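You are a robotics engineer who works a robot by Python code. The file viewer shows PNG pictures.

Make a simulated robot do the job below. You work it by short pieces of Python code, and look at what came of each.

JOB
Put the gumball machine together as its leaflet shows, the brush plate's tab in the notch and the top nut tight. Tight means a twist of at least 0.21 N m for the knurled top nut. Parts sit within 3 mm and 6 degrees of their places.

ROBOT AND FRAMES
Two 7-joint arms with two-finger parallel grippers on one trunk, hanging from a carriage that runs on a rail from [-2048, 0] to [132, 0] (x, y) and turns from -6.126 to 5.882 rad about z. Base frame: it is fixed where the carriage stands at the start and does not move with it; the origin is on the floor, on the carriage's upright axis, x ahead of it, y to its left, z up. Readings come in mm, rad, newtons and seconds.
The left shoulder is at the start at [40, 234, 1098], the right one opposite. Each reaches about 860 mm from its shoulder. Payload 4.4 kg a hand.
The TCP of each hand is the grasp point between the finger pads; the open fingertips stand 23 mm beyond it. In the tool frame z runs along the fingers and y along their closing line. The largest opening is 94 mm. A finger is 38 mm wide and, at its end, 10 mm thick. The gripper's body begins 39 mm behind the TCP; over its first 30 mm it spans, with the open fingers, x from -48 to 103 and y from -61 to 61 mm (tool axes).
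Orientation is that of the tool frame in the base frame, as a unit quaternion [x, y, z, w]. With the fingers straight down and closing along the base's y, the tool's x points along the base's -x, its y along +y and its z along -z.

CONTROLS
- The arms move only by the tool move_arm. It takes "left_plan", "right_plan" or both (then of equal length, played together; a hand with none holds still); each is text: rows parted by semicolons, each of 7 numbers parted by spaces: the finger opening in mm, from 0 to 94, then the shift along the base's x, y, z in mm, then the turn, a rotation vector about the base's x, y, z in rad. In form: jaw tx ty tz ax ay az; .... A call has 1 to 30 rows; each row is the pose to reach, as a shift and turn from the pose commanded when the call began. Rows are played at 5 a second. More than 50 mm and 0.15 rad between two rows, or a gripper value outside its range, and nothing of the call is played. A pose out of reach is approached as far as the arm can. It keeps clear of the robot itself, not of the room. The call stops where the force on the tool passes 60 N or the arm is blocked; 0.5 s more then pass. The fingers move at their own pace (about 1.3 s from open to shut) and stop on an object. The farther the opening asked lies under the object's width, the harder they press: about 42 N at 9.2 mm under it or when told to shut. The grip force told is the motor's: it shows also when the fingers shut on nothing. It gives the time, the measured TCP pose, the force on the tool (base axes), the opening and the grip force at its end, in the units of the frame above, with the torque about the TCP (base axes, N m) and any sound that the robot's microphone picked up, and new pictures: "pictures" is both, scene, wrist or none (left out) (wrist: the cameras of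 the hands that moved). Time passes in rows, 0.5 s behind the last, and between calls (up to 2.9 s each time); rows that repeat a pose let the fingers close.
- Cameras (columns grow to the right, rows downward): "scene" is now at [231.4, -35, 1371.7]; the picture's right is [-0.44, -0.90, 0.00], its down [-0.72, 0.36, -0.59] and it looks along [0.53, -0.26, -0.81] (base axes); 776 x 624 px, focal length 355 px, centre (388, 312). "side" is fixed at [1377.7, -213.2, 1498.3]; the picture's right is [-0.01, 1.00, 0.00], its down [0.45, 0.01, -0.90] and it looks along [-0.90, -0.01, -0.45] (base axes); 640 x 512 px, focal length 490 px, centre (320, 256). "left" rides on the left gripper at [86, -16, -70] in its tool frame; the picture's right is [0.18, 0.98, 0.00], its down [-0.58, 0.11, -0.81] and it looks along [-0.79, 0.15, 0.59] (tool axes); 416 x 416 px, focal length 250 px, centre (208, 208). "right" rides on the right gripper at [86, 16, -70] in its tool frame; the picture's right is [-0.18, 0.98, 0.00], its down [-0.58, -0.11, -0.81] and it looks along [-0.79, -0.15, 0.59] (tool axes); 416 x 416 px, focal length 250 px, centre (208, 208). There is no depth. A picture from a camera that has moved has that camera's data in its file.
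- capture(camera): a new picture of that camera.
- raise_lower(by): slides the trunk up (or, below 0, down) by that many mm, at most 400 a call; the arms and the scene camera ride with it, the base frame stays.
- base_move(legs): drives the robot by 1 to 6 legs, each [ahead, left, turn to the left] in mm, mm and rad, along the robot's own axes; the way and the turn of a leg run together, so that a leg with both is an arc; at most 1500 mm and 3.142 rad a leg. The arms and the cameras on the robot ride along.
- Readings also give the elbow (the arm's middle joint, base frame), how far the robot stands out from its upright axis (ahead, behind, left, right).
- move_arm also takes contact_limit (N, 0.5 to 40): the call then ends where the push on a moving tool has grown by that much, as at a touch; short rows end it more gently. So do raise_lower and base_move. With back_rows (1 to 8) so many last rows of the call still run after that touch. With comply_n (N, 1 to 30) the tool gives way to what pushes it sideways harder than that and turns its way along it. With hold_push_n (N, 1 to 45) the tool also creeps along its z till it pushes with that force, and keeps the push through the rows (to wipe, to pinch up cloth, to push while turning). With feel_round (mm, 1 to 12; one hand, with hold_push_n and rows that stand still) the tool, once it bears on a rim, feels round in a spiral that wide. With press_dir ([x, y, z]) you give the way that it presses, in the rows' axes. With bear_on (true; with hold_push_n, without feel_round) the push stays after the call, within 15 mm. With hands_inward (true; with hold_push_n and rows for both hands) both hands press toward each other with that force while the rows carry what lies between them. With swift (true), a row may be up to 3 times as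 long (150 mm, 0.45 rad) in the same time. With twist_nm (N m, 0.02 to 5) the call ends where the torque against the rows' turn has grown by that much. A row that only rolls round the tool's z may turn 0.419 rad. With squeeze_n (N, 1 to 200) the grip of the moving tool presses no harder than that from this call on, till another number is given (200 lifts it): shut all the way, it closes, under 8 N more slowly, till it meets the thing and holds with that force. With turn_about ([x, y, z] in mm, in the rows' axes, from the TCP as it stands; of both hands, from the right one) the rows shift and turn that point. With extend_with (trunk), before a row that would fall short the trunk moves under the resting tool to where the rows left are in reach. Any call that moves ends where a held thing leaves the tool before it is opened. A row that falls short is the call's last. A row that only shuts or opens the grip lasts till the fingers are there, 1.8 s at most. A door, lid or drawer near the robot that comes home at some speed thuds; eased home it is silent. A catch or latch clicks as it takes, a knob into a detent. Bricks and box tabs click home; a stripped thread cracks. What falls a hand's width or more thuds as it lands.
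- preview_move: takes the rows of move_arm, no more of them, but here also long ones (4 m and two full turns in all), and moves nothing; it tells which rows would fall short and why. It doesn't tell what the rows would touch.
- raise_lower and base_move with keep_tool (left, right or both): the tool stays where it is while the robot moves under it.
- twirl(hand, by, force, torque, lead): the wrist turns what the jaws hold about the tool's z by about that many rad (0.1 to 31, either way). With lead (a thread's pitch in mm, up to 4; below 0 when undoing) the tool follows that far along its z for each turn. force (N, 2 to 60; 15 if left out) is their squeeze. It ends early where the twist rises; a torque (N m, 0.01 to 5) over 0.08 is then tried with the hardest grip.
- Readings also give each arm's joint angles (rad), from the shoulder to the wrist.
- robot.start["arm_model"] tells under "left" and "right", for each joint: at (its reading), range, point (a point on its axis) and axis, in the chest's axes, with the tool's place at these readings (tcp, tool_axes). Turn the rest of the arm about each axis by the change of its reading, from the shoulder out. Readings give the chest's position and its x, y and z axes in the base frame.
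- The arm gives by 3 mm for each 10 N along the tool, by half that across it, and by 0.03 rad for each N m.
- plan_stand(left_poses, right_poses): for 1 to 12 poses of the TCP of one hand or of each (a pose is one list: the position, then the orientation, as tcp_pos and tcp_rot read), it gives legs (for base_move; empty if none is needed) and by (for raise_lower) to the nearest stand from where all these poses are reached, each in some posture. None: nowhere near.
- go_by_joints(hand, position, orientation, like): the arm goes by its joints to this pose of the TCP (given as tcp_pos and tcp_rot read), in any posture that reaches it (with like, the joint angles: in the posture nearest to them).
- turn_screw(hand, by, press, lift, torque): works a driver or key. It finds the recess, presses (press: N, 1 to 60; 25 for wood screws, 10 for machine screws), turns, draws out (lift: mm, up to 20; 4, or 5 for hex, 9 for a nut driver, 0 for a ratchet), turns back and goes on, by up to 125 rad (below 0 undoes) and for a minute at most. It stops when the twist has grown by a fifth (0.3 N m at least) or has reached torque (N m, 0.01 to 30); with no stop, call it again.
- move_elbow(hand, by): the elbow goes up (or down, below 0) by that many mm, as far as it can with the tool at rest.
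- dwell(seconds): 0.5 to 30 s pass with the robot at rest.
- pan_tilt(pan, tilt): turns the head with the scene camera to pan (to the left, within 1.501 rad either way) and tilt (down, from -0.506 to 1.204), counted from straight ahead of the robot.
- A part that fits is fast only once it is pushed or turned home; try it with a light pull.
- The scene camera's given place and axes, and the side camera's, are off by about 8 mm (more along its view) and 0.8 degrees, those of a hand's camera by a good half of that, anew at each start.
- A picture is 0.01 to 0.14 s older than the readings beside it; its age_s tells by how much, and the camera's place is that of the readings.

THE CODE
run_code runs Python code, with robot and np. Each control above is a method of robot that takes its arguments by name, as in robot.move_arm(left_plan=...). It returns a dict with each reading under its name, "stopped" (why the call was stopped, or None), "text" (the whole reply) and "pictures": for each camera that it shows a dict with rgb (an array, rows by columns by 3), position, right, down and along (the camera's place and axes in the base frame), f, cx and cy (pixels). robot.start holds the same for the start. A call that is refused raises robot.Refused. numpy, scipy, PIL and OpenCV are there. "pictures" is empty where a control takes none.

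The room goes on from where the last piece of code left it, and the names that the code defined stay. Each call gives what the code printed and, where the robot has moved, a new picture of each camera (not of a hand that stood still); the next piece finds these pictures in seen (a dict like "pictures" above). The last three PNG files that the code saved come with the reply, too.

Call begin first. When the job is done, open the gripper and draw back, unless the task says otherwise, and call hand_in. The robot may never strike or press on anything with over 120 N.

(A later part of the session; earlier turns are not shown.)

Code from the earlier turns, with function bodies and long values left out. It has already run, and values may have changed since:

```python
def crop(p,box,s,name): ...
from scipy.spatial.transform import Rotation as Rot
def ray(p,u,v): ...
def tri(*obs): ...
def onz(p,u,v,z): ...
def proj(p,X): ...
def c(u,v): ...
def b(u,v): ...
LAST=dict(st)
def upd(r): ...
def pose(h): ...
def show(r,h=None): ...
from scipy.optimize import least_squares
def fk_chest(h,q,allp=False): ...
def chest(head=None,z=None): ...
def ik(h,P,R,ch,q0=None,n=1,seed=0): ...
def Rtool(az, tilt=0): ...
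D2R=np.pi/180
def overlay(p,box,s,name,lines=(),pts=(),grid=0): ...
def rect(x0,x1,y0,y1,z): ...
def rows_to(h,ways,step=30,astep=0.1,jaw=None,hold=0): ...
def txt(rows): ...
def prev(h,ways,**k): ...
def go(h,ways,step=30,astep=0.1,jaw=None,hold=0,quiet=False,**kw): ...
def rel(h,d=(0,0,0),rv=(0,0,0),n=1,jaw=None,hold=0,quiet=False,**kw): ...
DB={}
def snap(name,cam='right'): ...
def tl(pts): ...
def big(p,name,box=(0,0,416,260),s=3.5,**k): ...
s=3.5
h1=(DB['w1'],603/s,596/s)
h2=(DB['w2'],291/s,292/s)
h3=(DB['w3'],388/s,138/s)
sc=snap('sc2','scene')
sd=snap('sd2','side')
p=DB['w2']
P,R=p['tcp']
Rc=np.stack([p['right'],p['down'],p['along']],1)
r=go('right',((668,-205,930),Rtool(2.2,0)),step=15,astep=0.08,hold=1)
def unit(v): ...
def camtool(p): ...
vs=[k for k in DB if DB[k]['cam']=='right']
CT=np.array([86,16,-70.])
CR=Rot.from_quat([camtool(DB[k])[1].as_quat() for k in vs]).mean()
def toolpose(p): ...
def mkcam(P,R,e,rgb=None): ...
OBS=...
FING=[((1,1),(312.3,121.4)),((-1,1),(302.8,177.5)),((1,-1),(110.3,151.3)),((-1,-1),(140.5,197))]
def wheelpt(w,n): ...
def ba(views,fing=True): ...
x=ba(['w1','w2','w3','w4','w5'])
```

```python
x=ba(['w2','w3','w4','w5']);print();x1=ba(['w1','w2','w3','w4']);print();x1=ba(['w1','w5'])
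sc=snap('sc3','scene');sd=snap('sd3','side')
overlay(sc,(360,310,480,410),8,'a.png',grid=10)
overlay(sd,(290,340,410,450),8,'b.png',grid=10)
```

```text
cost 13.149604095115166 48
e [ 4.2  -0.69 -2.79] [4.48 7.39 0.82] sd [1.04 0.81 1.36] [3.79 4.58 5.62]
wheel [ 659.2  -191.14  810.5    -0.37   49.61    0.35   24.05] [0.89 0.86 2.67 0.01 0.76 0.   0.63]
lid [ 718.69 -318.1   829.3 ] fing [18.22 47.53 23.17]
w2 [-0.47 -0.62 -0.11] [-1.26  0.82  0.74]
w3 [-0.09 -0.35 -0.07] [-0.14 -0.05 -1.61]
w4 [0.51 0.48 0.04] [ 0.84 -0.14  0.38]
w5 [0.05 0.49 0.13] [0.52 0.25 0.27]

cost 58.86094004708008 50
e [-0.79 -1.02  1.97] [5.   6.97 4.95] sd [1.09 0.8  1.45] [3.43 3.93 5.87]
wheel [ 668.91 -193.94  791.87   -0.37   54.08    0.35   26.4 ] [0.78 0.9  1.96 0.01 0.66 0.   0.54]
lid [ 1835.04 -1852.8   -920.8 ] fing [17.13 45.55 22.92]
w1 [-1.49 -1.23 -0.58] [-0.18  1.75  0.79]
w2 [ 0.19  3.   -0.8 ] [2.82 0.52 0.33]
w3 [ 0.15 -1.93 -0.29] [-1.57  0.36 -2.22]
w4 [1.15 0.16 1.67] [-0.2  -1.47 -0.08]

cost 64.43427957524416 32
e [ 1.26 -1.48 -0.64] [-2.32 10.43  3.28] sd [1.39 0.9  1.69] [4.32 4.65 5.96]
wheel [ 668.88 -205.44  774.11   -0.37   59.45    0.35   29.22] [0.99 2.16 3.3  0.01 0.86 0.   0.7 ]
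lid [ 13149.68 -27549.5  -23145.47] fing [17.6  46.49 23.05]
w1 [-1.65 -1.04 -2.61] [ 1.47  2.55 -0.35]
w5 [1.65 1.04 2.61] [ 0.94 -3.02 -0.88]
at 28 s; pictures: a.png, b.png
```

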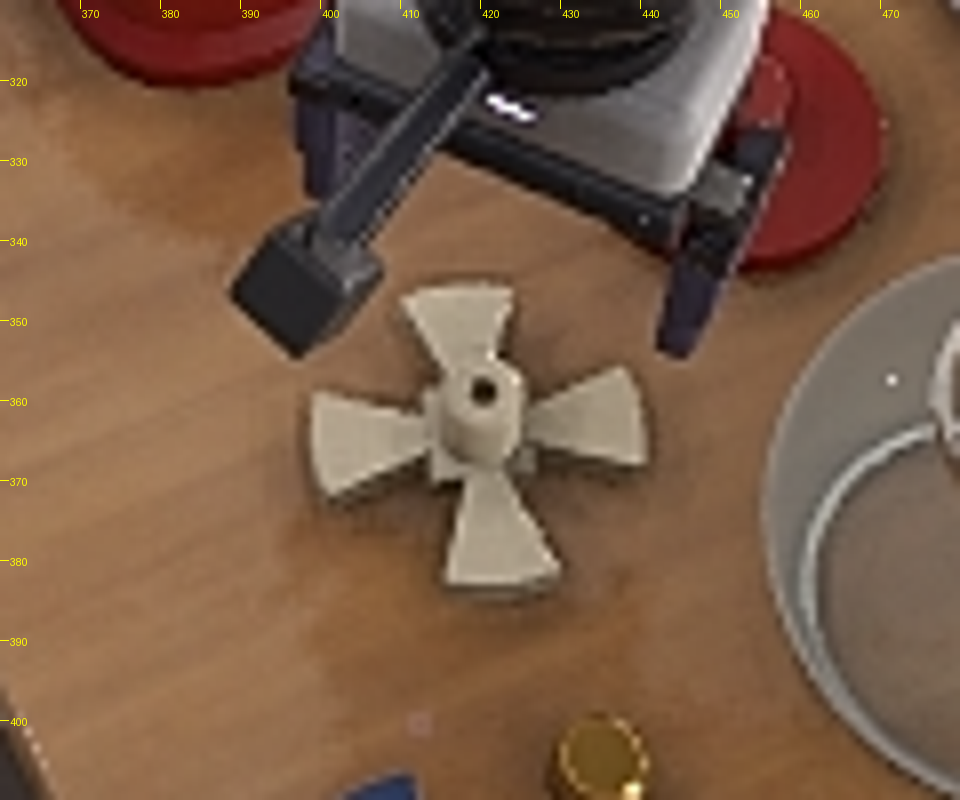

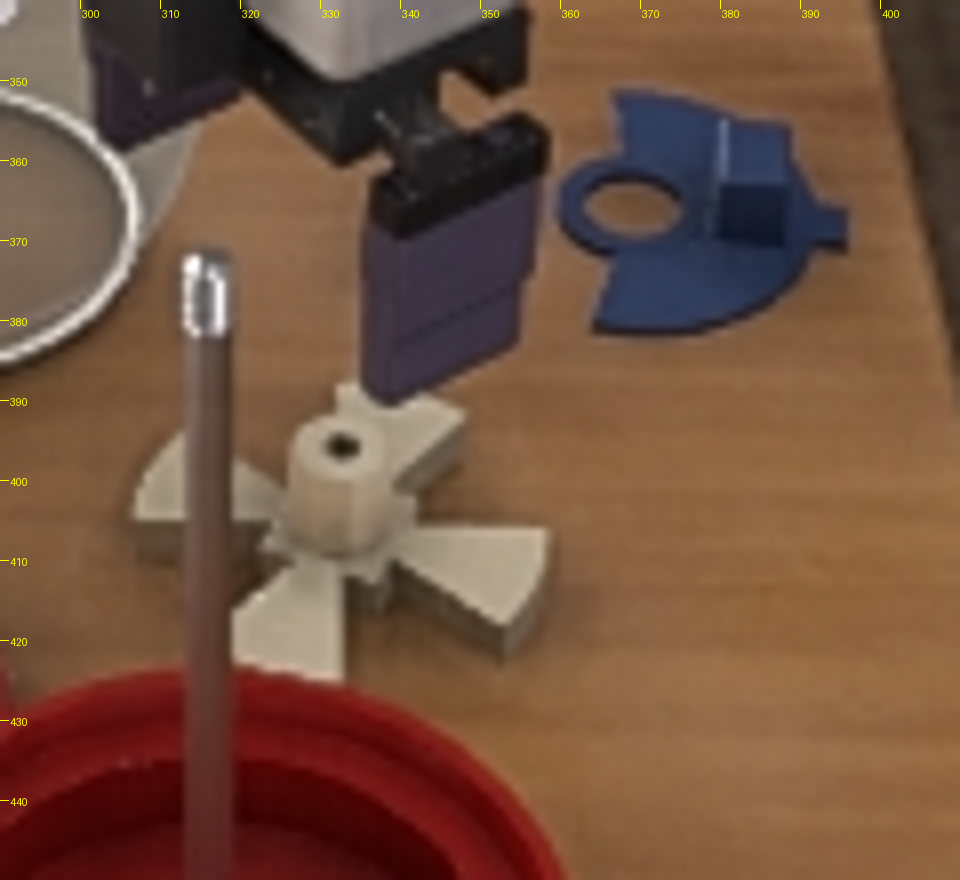

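```python
E=x[:6].copy()
def cal(k):
    p=DB[k];return mkcam(*toolpose(p),E,p['rgb'])
def gos(h,ways,chunk=6,step=20,astep=0.08,**kw):
    # way in several short calls, each checked against the straight line
    if isinstance(ways,tuple): ways=[ways]
    Pp,Rp=pose(h);worst=0
    for P,R in ways:
        P=np.array(P,float);R=Rp if R is None else R
        dr=(R*Rp.inv()).as_rotvec()
        n=max(1,int(np.ceil(max(np.linalg.norm(P-Pp)/step,np.linalg.norm(dr)/astep)/chunk)))
        for i in range(1,n+1):
            Pi=Pp+(P-Pp)*i/n;Ri=Rot.from_rotvec(dr*i/n)*Rp;e0=np.array(LAST[h+'_elbow'])
            r=go(h,(Pi,Ri),step=step,astep=astep,quiet=True,**kw)
            err=np.linalg.norm(pose(h)[0]-Pi);de=np.linalg.norm(np.array(LAST[h+'_elbow'])-e0)
            if de>130: print('elbow jumped',round(de),'at',Pi)
            if r['stopped'] or err>8:
                print('HALT err',err);show(r,h);raise RuntimeError('halt')
        Pp,Rp=P,R
    show(r,h);return r
gos('right',[((700,-200,1020),Rtool(np.pi,0)),((785,-215,1020),None)]);big(snap('m1'),'a.png')
gos('right',[((785,-215,1140),None),((845,-215,1140),None)]);big(snap('m2'),'b.png')
gos('right',[((880,-175,1140),Rtool(1.8,0))]);big(snap('m3'),'c.png')
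```

```text
stopped: None t 32.5
right [783.9, -214.4, 1019.9] [-0.003, 1.0, -0.002, -0.002] F [0.5, 0.2, 0.3] M [0.02, -0.04, 0.01] gap 94.2 0.0 
   q [0.485, 1.229, -0.576, 1.651, 1.267, -1.539, 0.803] elbow [541.2, -428.1, 1203.5]
stopped: None t 35.7
right [843.3, -215.6, 1138.6] [-0.001, 1.0, 0.0, -0.006] F [-0.1, 0.1, 0.5] M [0.03, 0.0, 0.0] gap 94.2 0.0 
   q [0.829, 1.141, -0.548, 1.457, 1.244, -1.859, 0.668] elbow [576.8, -391.5, 1220.3]
stopped: None t 40.5
right [881.7, -176.0, 1139.6] [0.621, 0.783, 0.003, -0.001] F [-0.1, 1.2, 0.4] M [0.02, -0.02, 0.01] gap 94.2 0.1 
   q [0.979, 0.993, -0.611, 1.286, 1.129, -1.88, 1.96] elbow [606.2, -333.0, 1211.7]
at 40 s; pictures: scene, right, side, a.png, b.png, c.png
```

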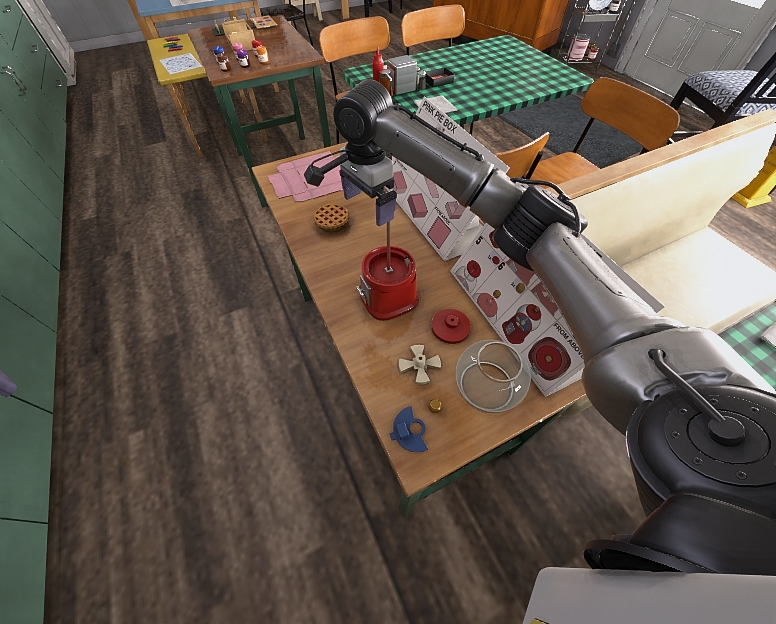

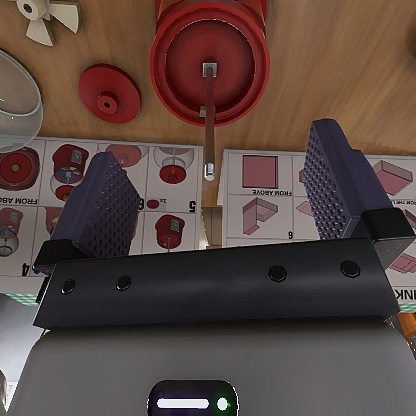

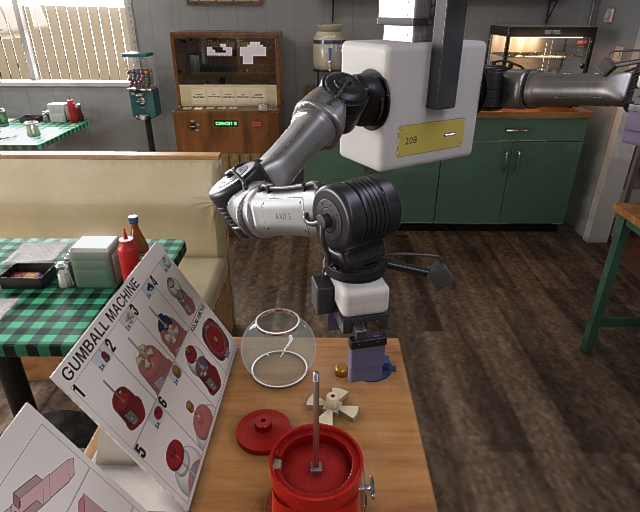

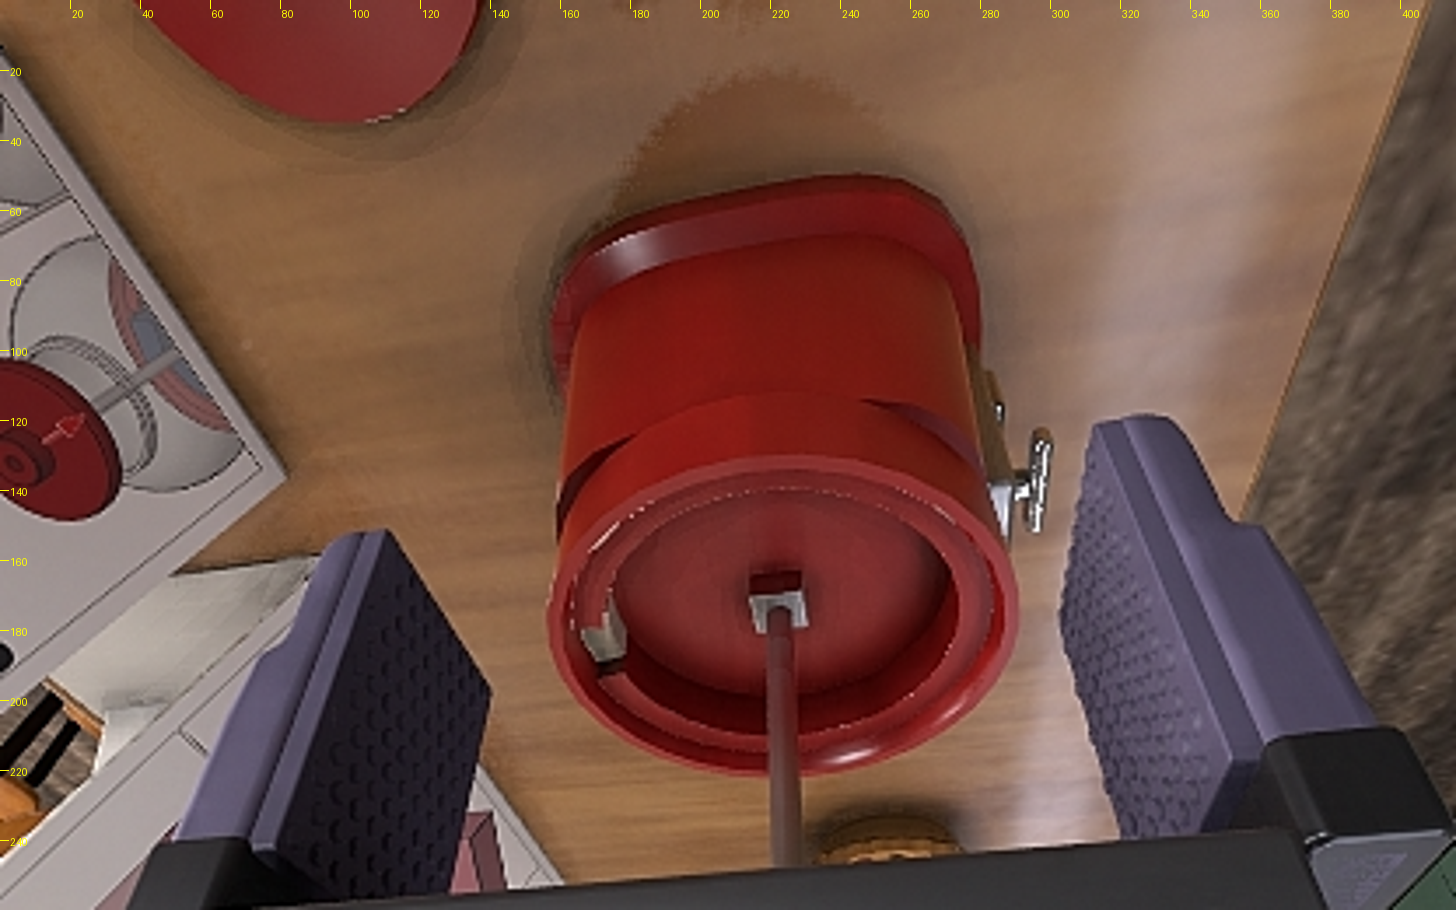

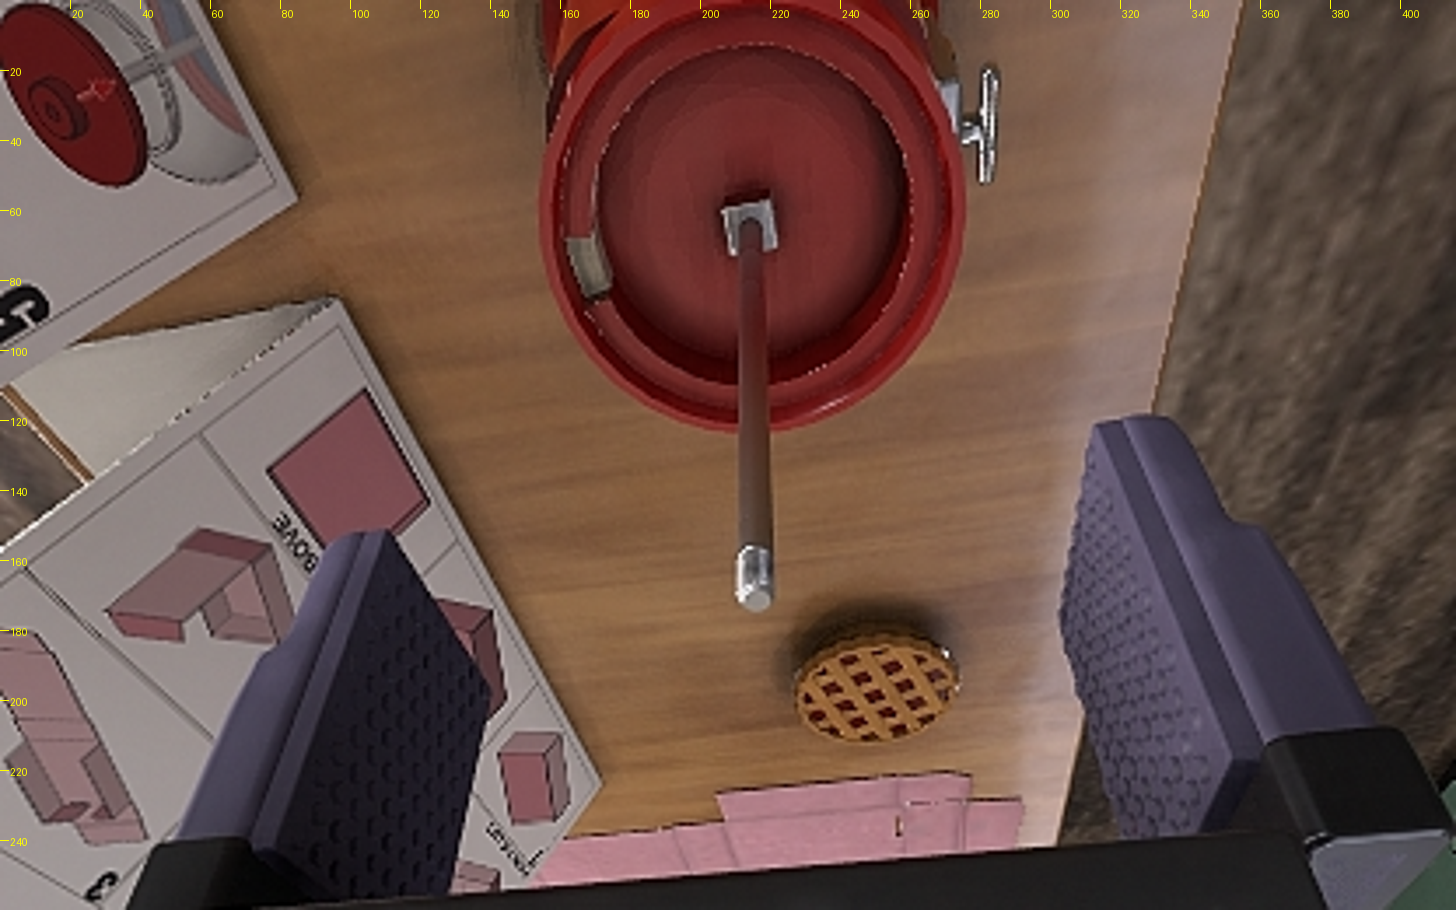

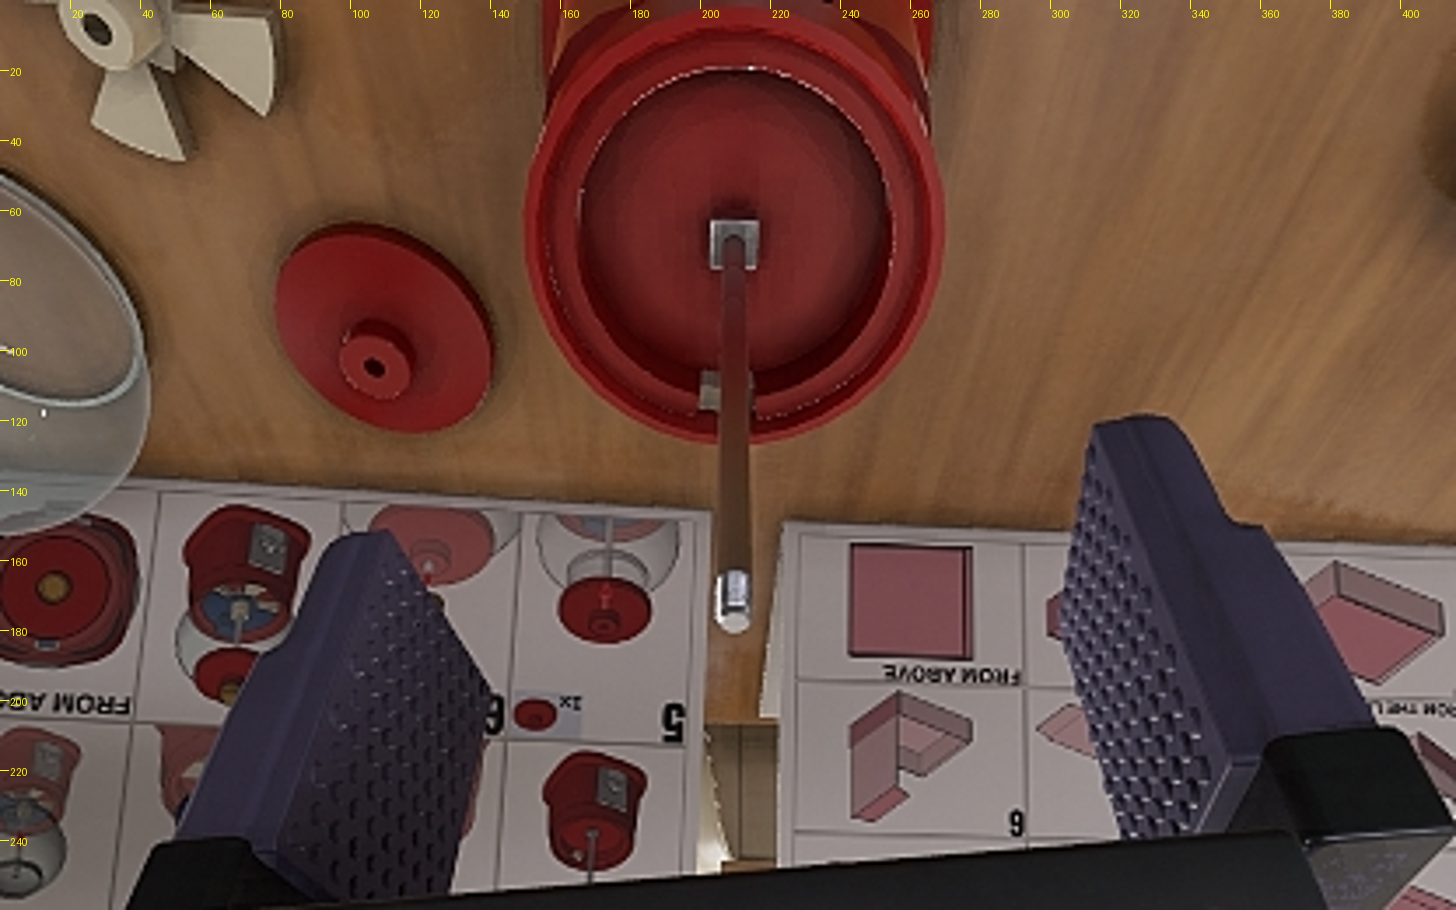

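```python
overlay(DB['m1'],(150,120,300,230),9,'a.png',grid=10)
overlay(DB['m2'],(145,0,290,180),7,'b.png',grid=10)
overlay(DB['m3'],(140,0,280,185),7,'c.png',grid=10)
m1,m2,m3=cal('m1'),cal('m2'),cal('m3')
print('tip',tri((m2,756/s,598/s),(m3,734/s,622/s)))
print('sq',tri((m1,778/s,612/s),(m2,749/s,228/s),(m3,734/s,245/s)))
print('lid',tri((m3,374/s,367/s),(cal('w4'),207/s,488/s),(cal('w5'),722/s,698/s)))
print('hub',tri((m3,97/s,31/s),(cal('w4'),657/s,98/s),(cal('w5'),719/s,249/s)))
```

```text
tip (array([ 882.15, -219.56, 1081.06]), [0.7, 0.7])
sq (array([ 882.53, -219.94,  907.22]), [0.2, 0.5, 0.5])
lid (array([ 718.12, -318.06,  829.63]), [0.4, 0.4, 0.2])
hub (array([ 658.75, -191.52,  834.52]), [0.2, 0.3, 0.3])
at 40 s; pictures: a.png, b.png, c.png
```

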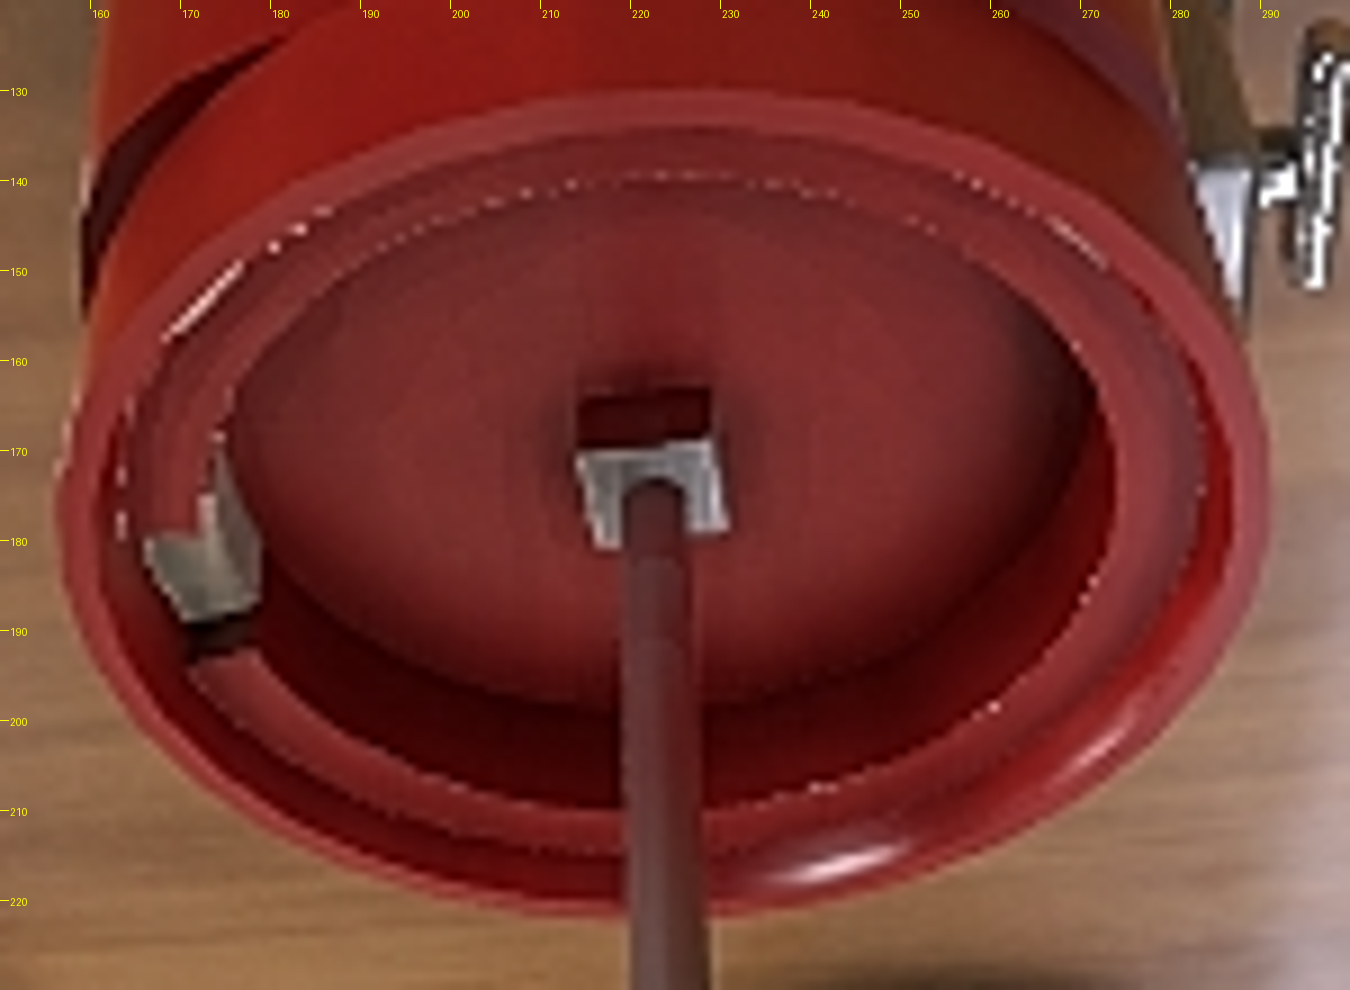

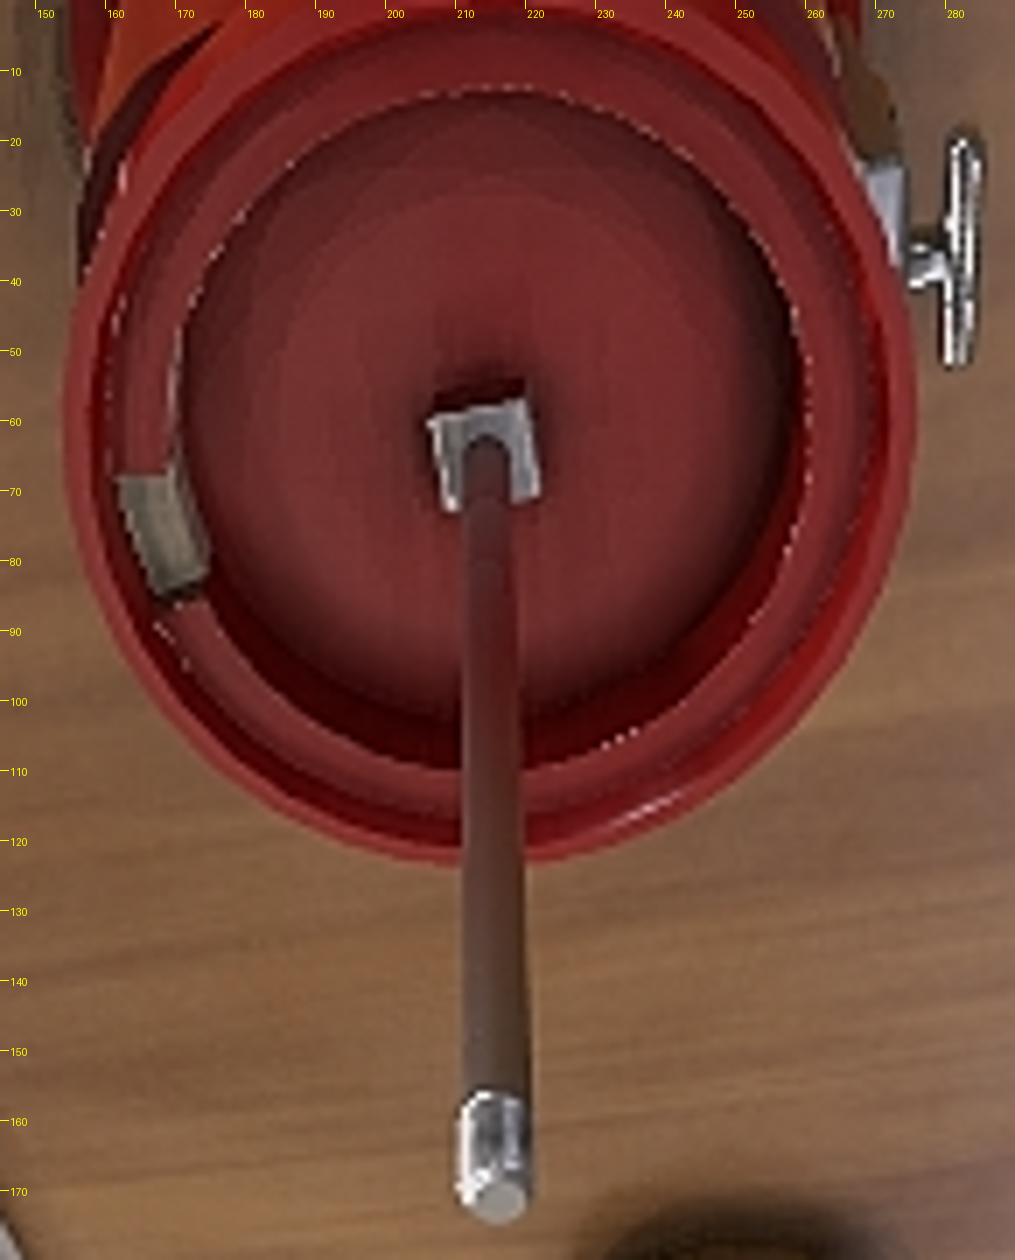

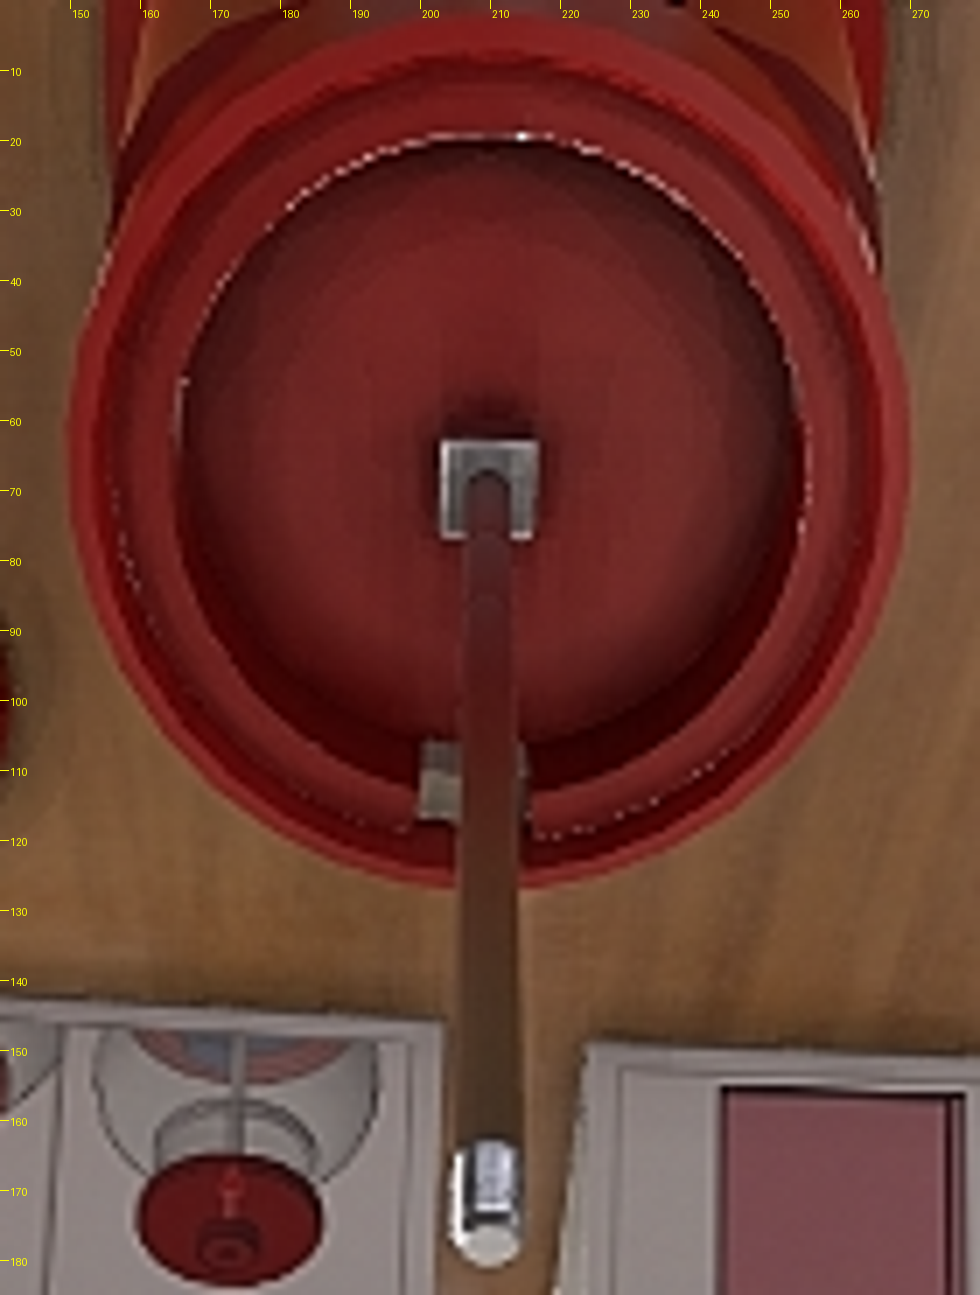

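```python
A=lambda u,v:(m1,150+u/9,120+v/9);B=lambda u,v:(m2,145+u/7,v/7);C=lambda u,v:(m3,140+u/7,v/7)
sq=[tri(A(576,452),B(428,418),C(440,440+99))[0] for _ in [0]]
# square corners: (-x,-y),(-x,+y),(+x,+y),(+x,-y)
sq=[tri(A(576,451),B(428,418),C(441,539)),tri(A(712,439),B(526,398),C(440,440)),tri(A(729,529),B(541,494),C(539,440)),tri(A(596,549),B(444,513),C(535,539))]
for q in sq: print(q)
q=np.array([a[0] for a in sq]);e=np.roll(q,-1,0)-q;print(np.linalg.norm(e,axis=1),np.arctan2(e[:,1],e[:,0]),q.mean(0))
o,d=ray(*A(577,395));t=np.dot(q[0][:2]-o[:2],d[:2])/np.dot(d[:2],d[:2]);print('floor',o+t*d)
def circfit(obs,z0,c0,r0):
    def f(x): return [np.linalg.norm(onz(*o,x[2])[:2]-x[:2])-x[3] for o in obs]
    s_=least_squares(f,[*c0,z0,r0]);return s_.x,np.abs(s_.fun).max()
print('outer rim top',circfit([A(55,490),A(1271,470),A(690,89),A(560,915),A(800,908),A(260,812),A(1100,777),B(62,420),B(918,410),B(430,864),B(560,860),B(200,735),C(65,440),C(911,440),C(490,13),C(420,885),C(560,885)],925,(882,-220),66))
print('rim inner top',circfit([A(97,490),A(1231,470),A(690,127),A(560,897),B(91,420),B(889,410),B(430,843),C(93,440),C(882,440),C(490,52),C(420,867)],925,(882,-220),62))
print('ledge inner',circfit([A(680,176),A(1116,470),A(560,808),A(820,788),A(400,237),A(994,707),B(500,87),B(809,400),B(620,740),B(213,255),B(430,768),C(490,135),C(808,480),C(175,440),C(290,205),C(670,187)],920,(882,-220),52))
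print('floor',circfit([A(560,702),A(800,697),A(1050,530),A(330,600),B(430,718),B(600,692),B(770,510),C(400,735),C(560,735)],900,(882,-220),52))
print('notch',tri(A(146,540),B(118,478),C(419,819))[0],tri(A(187,621),B(157,593))[0],tri(A(257,609),B(207,578))[0],tri(A(250,648),B(205,598))[0],tri(A(187,668),B(155,620))[0])
print('tip',tri(B(498,1198),C(490,1244)),'thread bottom',tri(B(495,1092),C(487,1141)))
print('rod dia', (533-461)/7/249.8*np.dot(np.array([882.4,-219.8,1070])-m2['position'],m2['along']))
w4=cal('w4');w5=cal('w5')
for nm,a,b_,z in [('hole',(628,98),(686,98),834.5),('hub',(583,98),(728,98),834.5)]: print(nm,np.linalg.norm(onz(w4,a[0]/s,a[1]/s,z)-onz(w4,b_[0]/s,b_[1]/s,z)))
for nm,a,b_,z in [('hole',(694,249),(745,249),834.5),('hub',(659,249),(778,249),834.5),('boss diag',(617,189),(825,196),810.5),('lid',(571,632),(878,632),812),('knob',(673,698),(774,698),829.5),('lidhole',(707,698),(737,698),829.5)]: print(nm,np.linalg.norm(onz(w5,a[0]/s,a[1]/s,z)-onz(w5,b_[0]/s,b_[1]/s,z)))
w2=cal('w2');Q=wheelpt(x[6:13],'B+');o,d=ray(w2,654/s,128/s);t=np.dot(Q[:2]-o[:2],d[:2])/np.dot(d[:2],d[:2]);print('table',o+t*d,Q)
```

```text
(array([ 874.93, -227.83,  907.1 ]), [0.7, 0.6, 1.0])
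(array([ 874.4 , -211.84,  908.2 ]), [0.4, 0.7, 0.7])
(array([ 890.37, -211.58,  906.98]), [0.2, 0.7, 0.8])
(array([ 890.81, -227.79,  906.9 ]), [0.1, 0.6, 0.6])
[16.04 16.02 16.21 15.88] [ 1.6   0.02 -1.54 -3.14] [ 882.63 -219.76  907.3 ]
floor [ 875.   -227.4   896.98]
outer rim top (array([ 882.25, -219.41,  922.57,   66.67]), np.float64(2.5149009444912593))
rim inner top (array([ 882.25, -219.59,  922.73,   62.59]), np.float64(1.2431743716052495))
ledge inner (array([ 882.88, -219.71,  915.14,   51.66]), np.float64(0.9110669423639379))
floor (array([ 881.07, -218.97,  899.08,   51.94]), np.float64(1.767961558646732))
notch [ 872.27 -277.63  914.66] [ 893.91 -279.38  908.15] [ 892.79 -269.98  908.53] [ 893.31 -270.24  914.37] [ 895.48 -279.37  914.48]
tip (array([ 882.36, -219.49, 1081.13]), [0.7, 0.7]) thread bottom (array([ 882.02, -219.6 , 1065.02]), [0.7, 0.7])
rod dia 7.79769735836617
hole 9.379989950602253
hub 23.45054909239097
hole 9.446526536541857
hub 22.04233945000456
boss diag 41.94489235629114
lid 97.7340560336503
knob 32.04094613342377
lidhole 9.51757834639143
table [ 660.51 -140.88  800.58] [ 660.23 -141.54  810.49]
at 40 s; pictures: none, as the robot has not moved
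```

```python
M=np.array([882.5,-219.7]);T45=45*D2R
tests={'wheelpick':((664,-178,842),Rtool(1.2,T45)),'wheeltop':((882,-206,1135),Rtool(1.596,T45)),'wheelbot':((882,-206,939),Rtool(1.596,T45)),
'nuttop':((882,-220,1100),Rtool(np.pi)),'globehigh':((882,-220,1235),Rtool(np.pi)),'nutpick':((548,-173,825),Rtool(np.pi)),
'platepick':((528,-75,832),Rtool(np.pi/2,28*D2R)),'platetop':((882,-255,1120),Rtool(-np.pi/2,28*D2R)),'platebot':((882,-255,940),Rtool(-np.pi/2,28*D2R))}
for head,z in ((0.8,1317),(0.9,1360)):
    print(head,z)
    for n,(P,R) in tests.items():
        q0=np.array(LAST['right_joint angles']);
        if n in('platetop','platebot'): q0[6]=-0.6
        o=ik('right',P,R,chest(head,z),q0,1)[0];print('  ',n,round(o[0],1),round(o[1],2),o[2],o[3])
```

```text
0.8 1317
   wheelpick 4.6 0.0 [-0.06  0.93 -0.38  1.62  0.77 -2.01  3.  ] [ 543.58 -328.23 1081.44]
   wheeltop 0.0 0.03 [ 1.56  1.39 -1.74  1.48  1.06 -1.97  2.37] [ 651.67 -318.42 1310.07]
   wheelbot 0.0 0.28 [ 0.69  1.16 -1.07  1.19  0.84 -1.73  2.4 ] [ 648.24 -277.28 1191.64]
   nuttop 0.0 0.7 [ 0.21  1.67 -0.49  1.45  1.7  -1.31  0.62] [ 608.19 -379.01 1343.49]
   globehigh 0.0 0.56 [ 0.11  1.89 -0.29  1.43  1.91 -1.45  0.58] [ 593.95 -371.76 1426.9 ]
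   nutpick 0.0 0.4 [-0.08  1.42 -1.08  2.11  0.59 -0.8   1.86] [ 592.51 -383.69 1233.01]
   platepick 0.0 0.0 [-0.21  0.68 -0.42  2.04  0.41 -2.01  2.96] [ 460.15 -315.95 1017.39]
   platetop 0.0 0.42 [-0.45  1.24  0.75  1.31  1.67 -1.59 -1.21] [ 566.63 -402.93 1215.37]
   platebot 0.0 0.63 [-0.18  1.4  -0.31  1.06  2.23 -1.   -1.59] [ 598.71 -378.87 1239.09]
0.9 1360
   wheelpick 0.0 0.0 [-0.21  0.88 -0.27  1.53  0.73 -1.91  3.  ] [ 544.3  -308.06 1114.08]
   wheeltop 0.0 0.12 [ 1.01  1.53 -1.29  1.51  1.05 -1.89  2.42] [ 655.81 -311.58 1342.21]
   wheelbot 0.0 0.43 [ 0.54  1.22 -1.08  1.14  0.93 -1.58  2.47] [ 661.58 -255.06 1234.7 ]
   nuttop 0.0 0.8 [ 0.6   1.76 -1.11  1.46  1.81 -1.1   0.58] [ 620.72 -356.19 1403.73]
   globehigh 0.0 0.65 [ 0.55  1.91 -0.83  1.5   1.89 -1.35  0.57] [ 596.54 -366.91 1458.87]
   nutpick 0.0 0.51 [-0.21  1.37 -1.08  2.    0.44 -0.68  2.02] [ 615.5  -344.11 1257.29]
   platepick 0.0 0.06 [-0.41  0.32 -0.03  1.95  0.03 -1.94  2.58] [ 359.3  -275.19 1021.18]
   platetop 0.0 0.34 [-0.5   1.05  0.95  1.3   1.5  -1.66 -1.28] [ 562.42 -373.71 1208.75]
   platebot 0.0 0.52 [-0.49  1.33 -0.09  0.97  2.34 -0.96 -1.73] [ 610.73 -352.7  1264.24]
at 40 s; pictures: none, as the robot has not moved
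```

```python
tests={'wheelpick':((653,-178,842),Rtool(2.0,T45)),'wheelup':((653,-178,1100),Rtool(2.395,T45)),'wheeltop':((872,-210,1135),Rtool(2.395,T45)),'wheelbot':((872,-210,939),Rtool(2.395,T45)),
'platepick':((528,-75,832),Rtool(np.pi/2,28*D2R)),'platetop':((882,-255,1120),Rtool(-np.pi/2,28*D2R)),'platebot':((882,-255,940),Rtool(-np.pi/2,28*D2R))}
for head,z in ((0.55,1317),(0.55,1370),(0.7,1370)):
    print(head,z)
    for n,(P,R) in tests.items():
        q0=np.array(LAST['right_joint angles']);
        if n in('platetop','platebot'): q0[6]=-0.6
        o=ik('right',P,R,chest(head,z),q0,1)[0];print('  ',n,round(o[0],1),round(o[1],2),o[2],o[3])
```

```text
0.55 1317
   wheelpick 0.0 0.11 [ 0.26  0.86 -0.89  1.77  0.25 -1.9   2.41] [ 498.31 -361.98 1067.97]
   wheelup 0.0 0.04 [ 1.37  1.32 -1.74  2.41  0.74 -1.96  2.37] [ 572.34 -418.82 1287.8 ]
   wheeltop 0.0 0.3 [ 1.05  1.2  -1.09  1.7   0.61 -1.71  1.69] [ 587.61 -390.61 1249.41]
   wheelbot 0.0 0.57 [ 0.63  0.99 -0.92  1.43  0.34 -1.44  1.79] [ 567.79 -356.04 1144.87]
   platepick 0.0 0.0 [ 0.19  0.66 -0.85  1.91  0.5  -2.01  2.98] [ 463.27 -316.72 1016.53]
   platetop 0.0 0.49 [ 0.78  1.23 -0.57  1.17  1.71 -1.52 -1.21] [ 566.76 -412.86 1234.21]
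   platebot 0.0 0.75 [ 0.64  1.05 -0.69  0.89  1.74 -1.25 -1.48] [ 569.65 -374.28 1169.44]
0.55 1370
   wheelpick 0.0 0.21 [ 0.16  0.72 -0.75  1.6   0.08 -1.79  2.32] [ 463.68 -340.53 1081.89]
   wheelup 0.0 0.08 [ 1.07  1.28 -1.57  2.34  0.6  -1.92  2.38] [ 569.73 -414.63 1304.14]
   wheeltop 0.0 0.36 [ 0.9   1.16 -1.03  1.66  0.54 -1.65  1.72] [ 583.48 -386.05 1275.3 ]
   wheelbot 0.0 0.63 [ 0.45  0.82 -0.64  1.3   0.13 -1.37  1.67] [ 540.36 -328.09 1138.63]
   platepick 0.0 0.07 [ 0.04  0.49 -0.64  1.75  0.23 -1.94  2.75] [ 400.06 -294.46 1031.61]
   platetop 0.0 0.64 [ 0.8   1.24 -0.77  1.13  1.81 -1.37 -1.28] [ 566.34 -413.   1286.18]
   platebot 0.0 0.66 [ 0.66  0.95 -0.7   0.69  1.73 -1.22 -1.61] [ 576.36 -342.29 1198.6 ]
0.7 1370
   wheelpick 0.0 0.25 [ 0.08  0.91 -0.82  1.68  0.27 -1.75  2.55] [ 521.13 -342.15 1123.32]
   wheelup 0.0 0.09 [ 0.64  1.48 -1.22  2.43  0.58 -1.89  2.45] [ 583.5  -407.03 1326.52]
   wheeltop 0.0 0.43 [ 0.71  1.41 -0.95  1.77  0.64 -1.57  1.86] [ 597.77 -389.08 1318.52]
   wheelbot 0.0 0.67 [ 0.32  1.07 -0.72  1.41  0.32 -1.34  1.9 ] [ 579.71 -343.6  1190.86]
   platepick 0.0 0.07 [-0.16  0.47 -0.4   1.83  0.16 -1.94  2.71] [ 392.99 -291.48 1030.6 ]
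   platetop 0.0 0.67 [-0.04  1.36  0.03  1.23  1.84 -1.34 -1.29] [ 567.56 -415.56 1292.74]
   platebot 0.0 0.8 [ 0.25  1.07 -0.29  0.84  1.72 -1.21 -1.58] [ 576.11 -353.45 1196.28]
at 40 s; pictures: none, as the robot has not moved
```

```python
r=upd(robot.raise_lower(by=50));show(r,'right')
WH=np.array([659.0,-191.3]);AZ=1.986
eu=np.array([np.cos(AZ),np.sin(AZ)])
G=np.r_[WH+13.5*eu,842.7]
w=[((780,-150,1180),Rtool(AZ,0.2)),((720,-160,1050),Rtool(AZ,0.5)),(G+[0,0,90],Rtool(AZ,T45))]
prev('right',w+[(G,None)])
gos('right',w,jaw=50)
gos('right',(G+[0,0,35],None),step=12)
snap('g1');c1=cal('g1')
def circ(c,r,z,n=48): return [(c[0]+r*np.cos(a),c[1]+r*np.sin(a),z) for a in np.linspace(0,2*np.pi,n+1)]
wx=x[6:13].copy()
big(c1,'a.png',lines=[(circ(WH,11.3,834.5),'red'),(circ(WH,11.3,810.5),'red')],pts=[(wheelpt(wx,a+b_),'cyan') for a in 'ABCD' for b_ in '+-'])
```

```text
stopped: None t 41.7
right [880.4, -174.9, 1188.6] [0.621, 0.784, 0.003, 0.0] F [0.0, 0.0, -0.2] M [-0.02, -0.02, 0.01] gap 94.2 0.0 
   q [0.976, 0.993, -0.613, 1.288, 1.131, -1.876, 1.96] elbow [610.0, -335.1, 1263.3]
every row is in reach
stopped: None t 48.2
right [655.7, -179.1, 933.3] [0.504, 0.774, -0.21, 0.32] F [0.3, 0.2, 0.6] M [-0.02, -0.02, -0.02] gap 50.0 0.1 
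   q [0.543, 1.0, -1.22, 1.869, 0.496, -1.906, 2.599] elbow [546.9, -368.5, 1178.9]
stopped: None t 49.7
right [651.4, -180.1, 878.3] [0.504, 0.774, -0.21, 0.32] F [0.8, 0.2, 0.3] M [0.01, -0.01, -0.02] gap 50.0 0.0 
   q [0.489, 0.922, -1.241, 1.723, 0.431, -1.81, 2.608] elbow [538.5, -352.3, 1149.5]
at 50 s; pictures: scene, right, left, side, a.png
```

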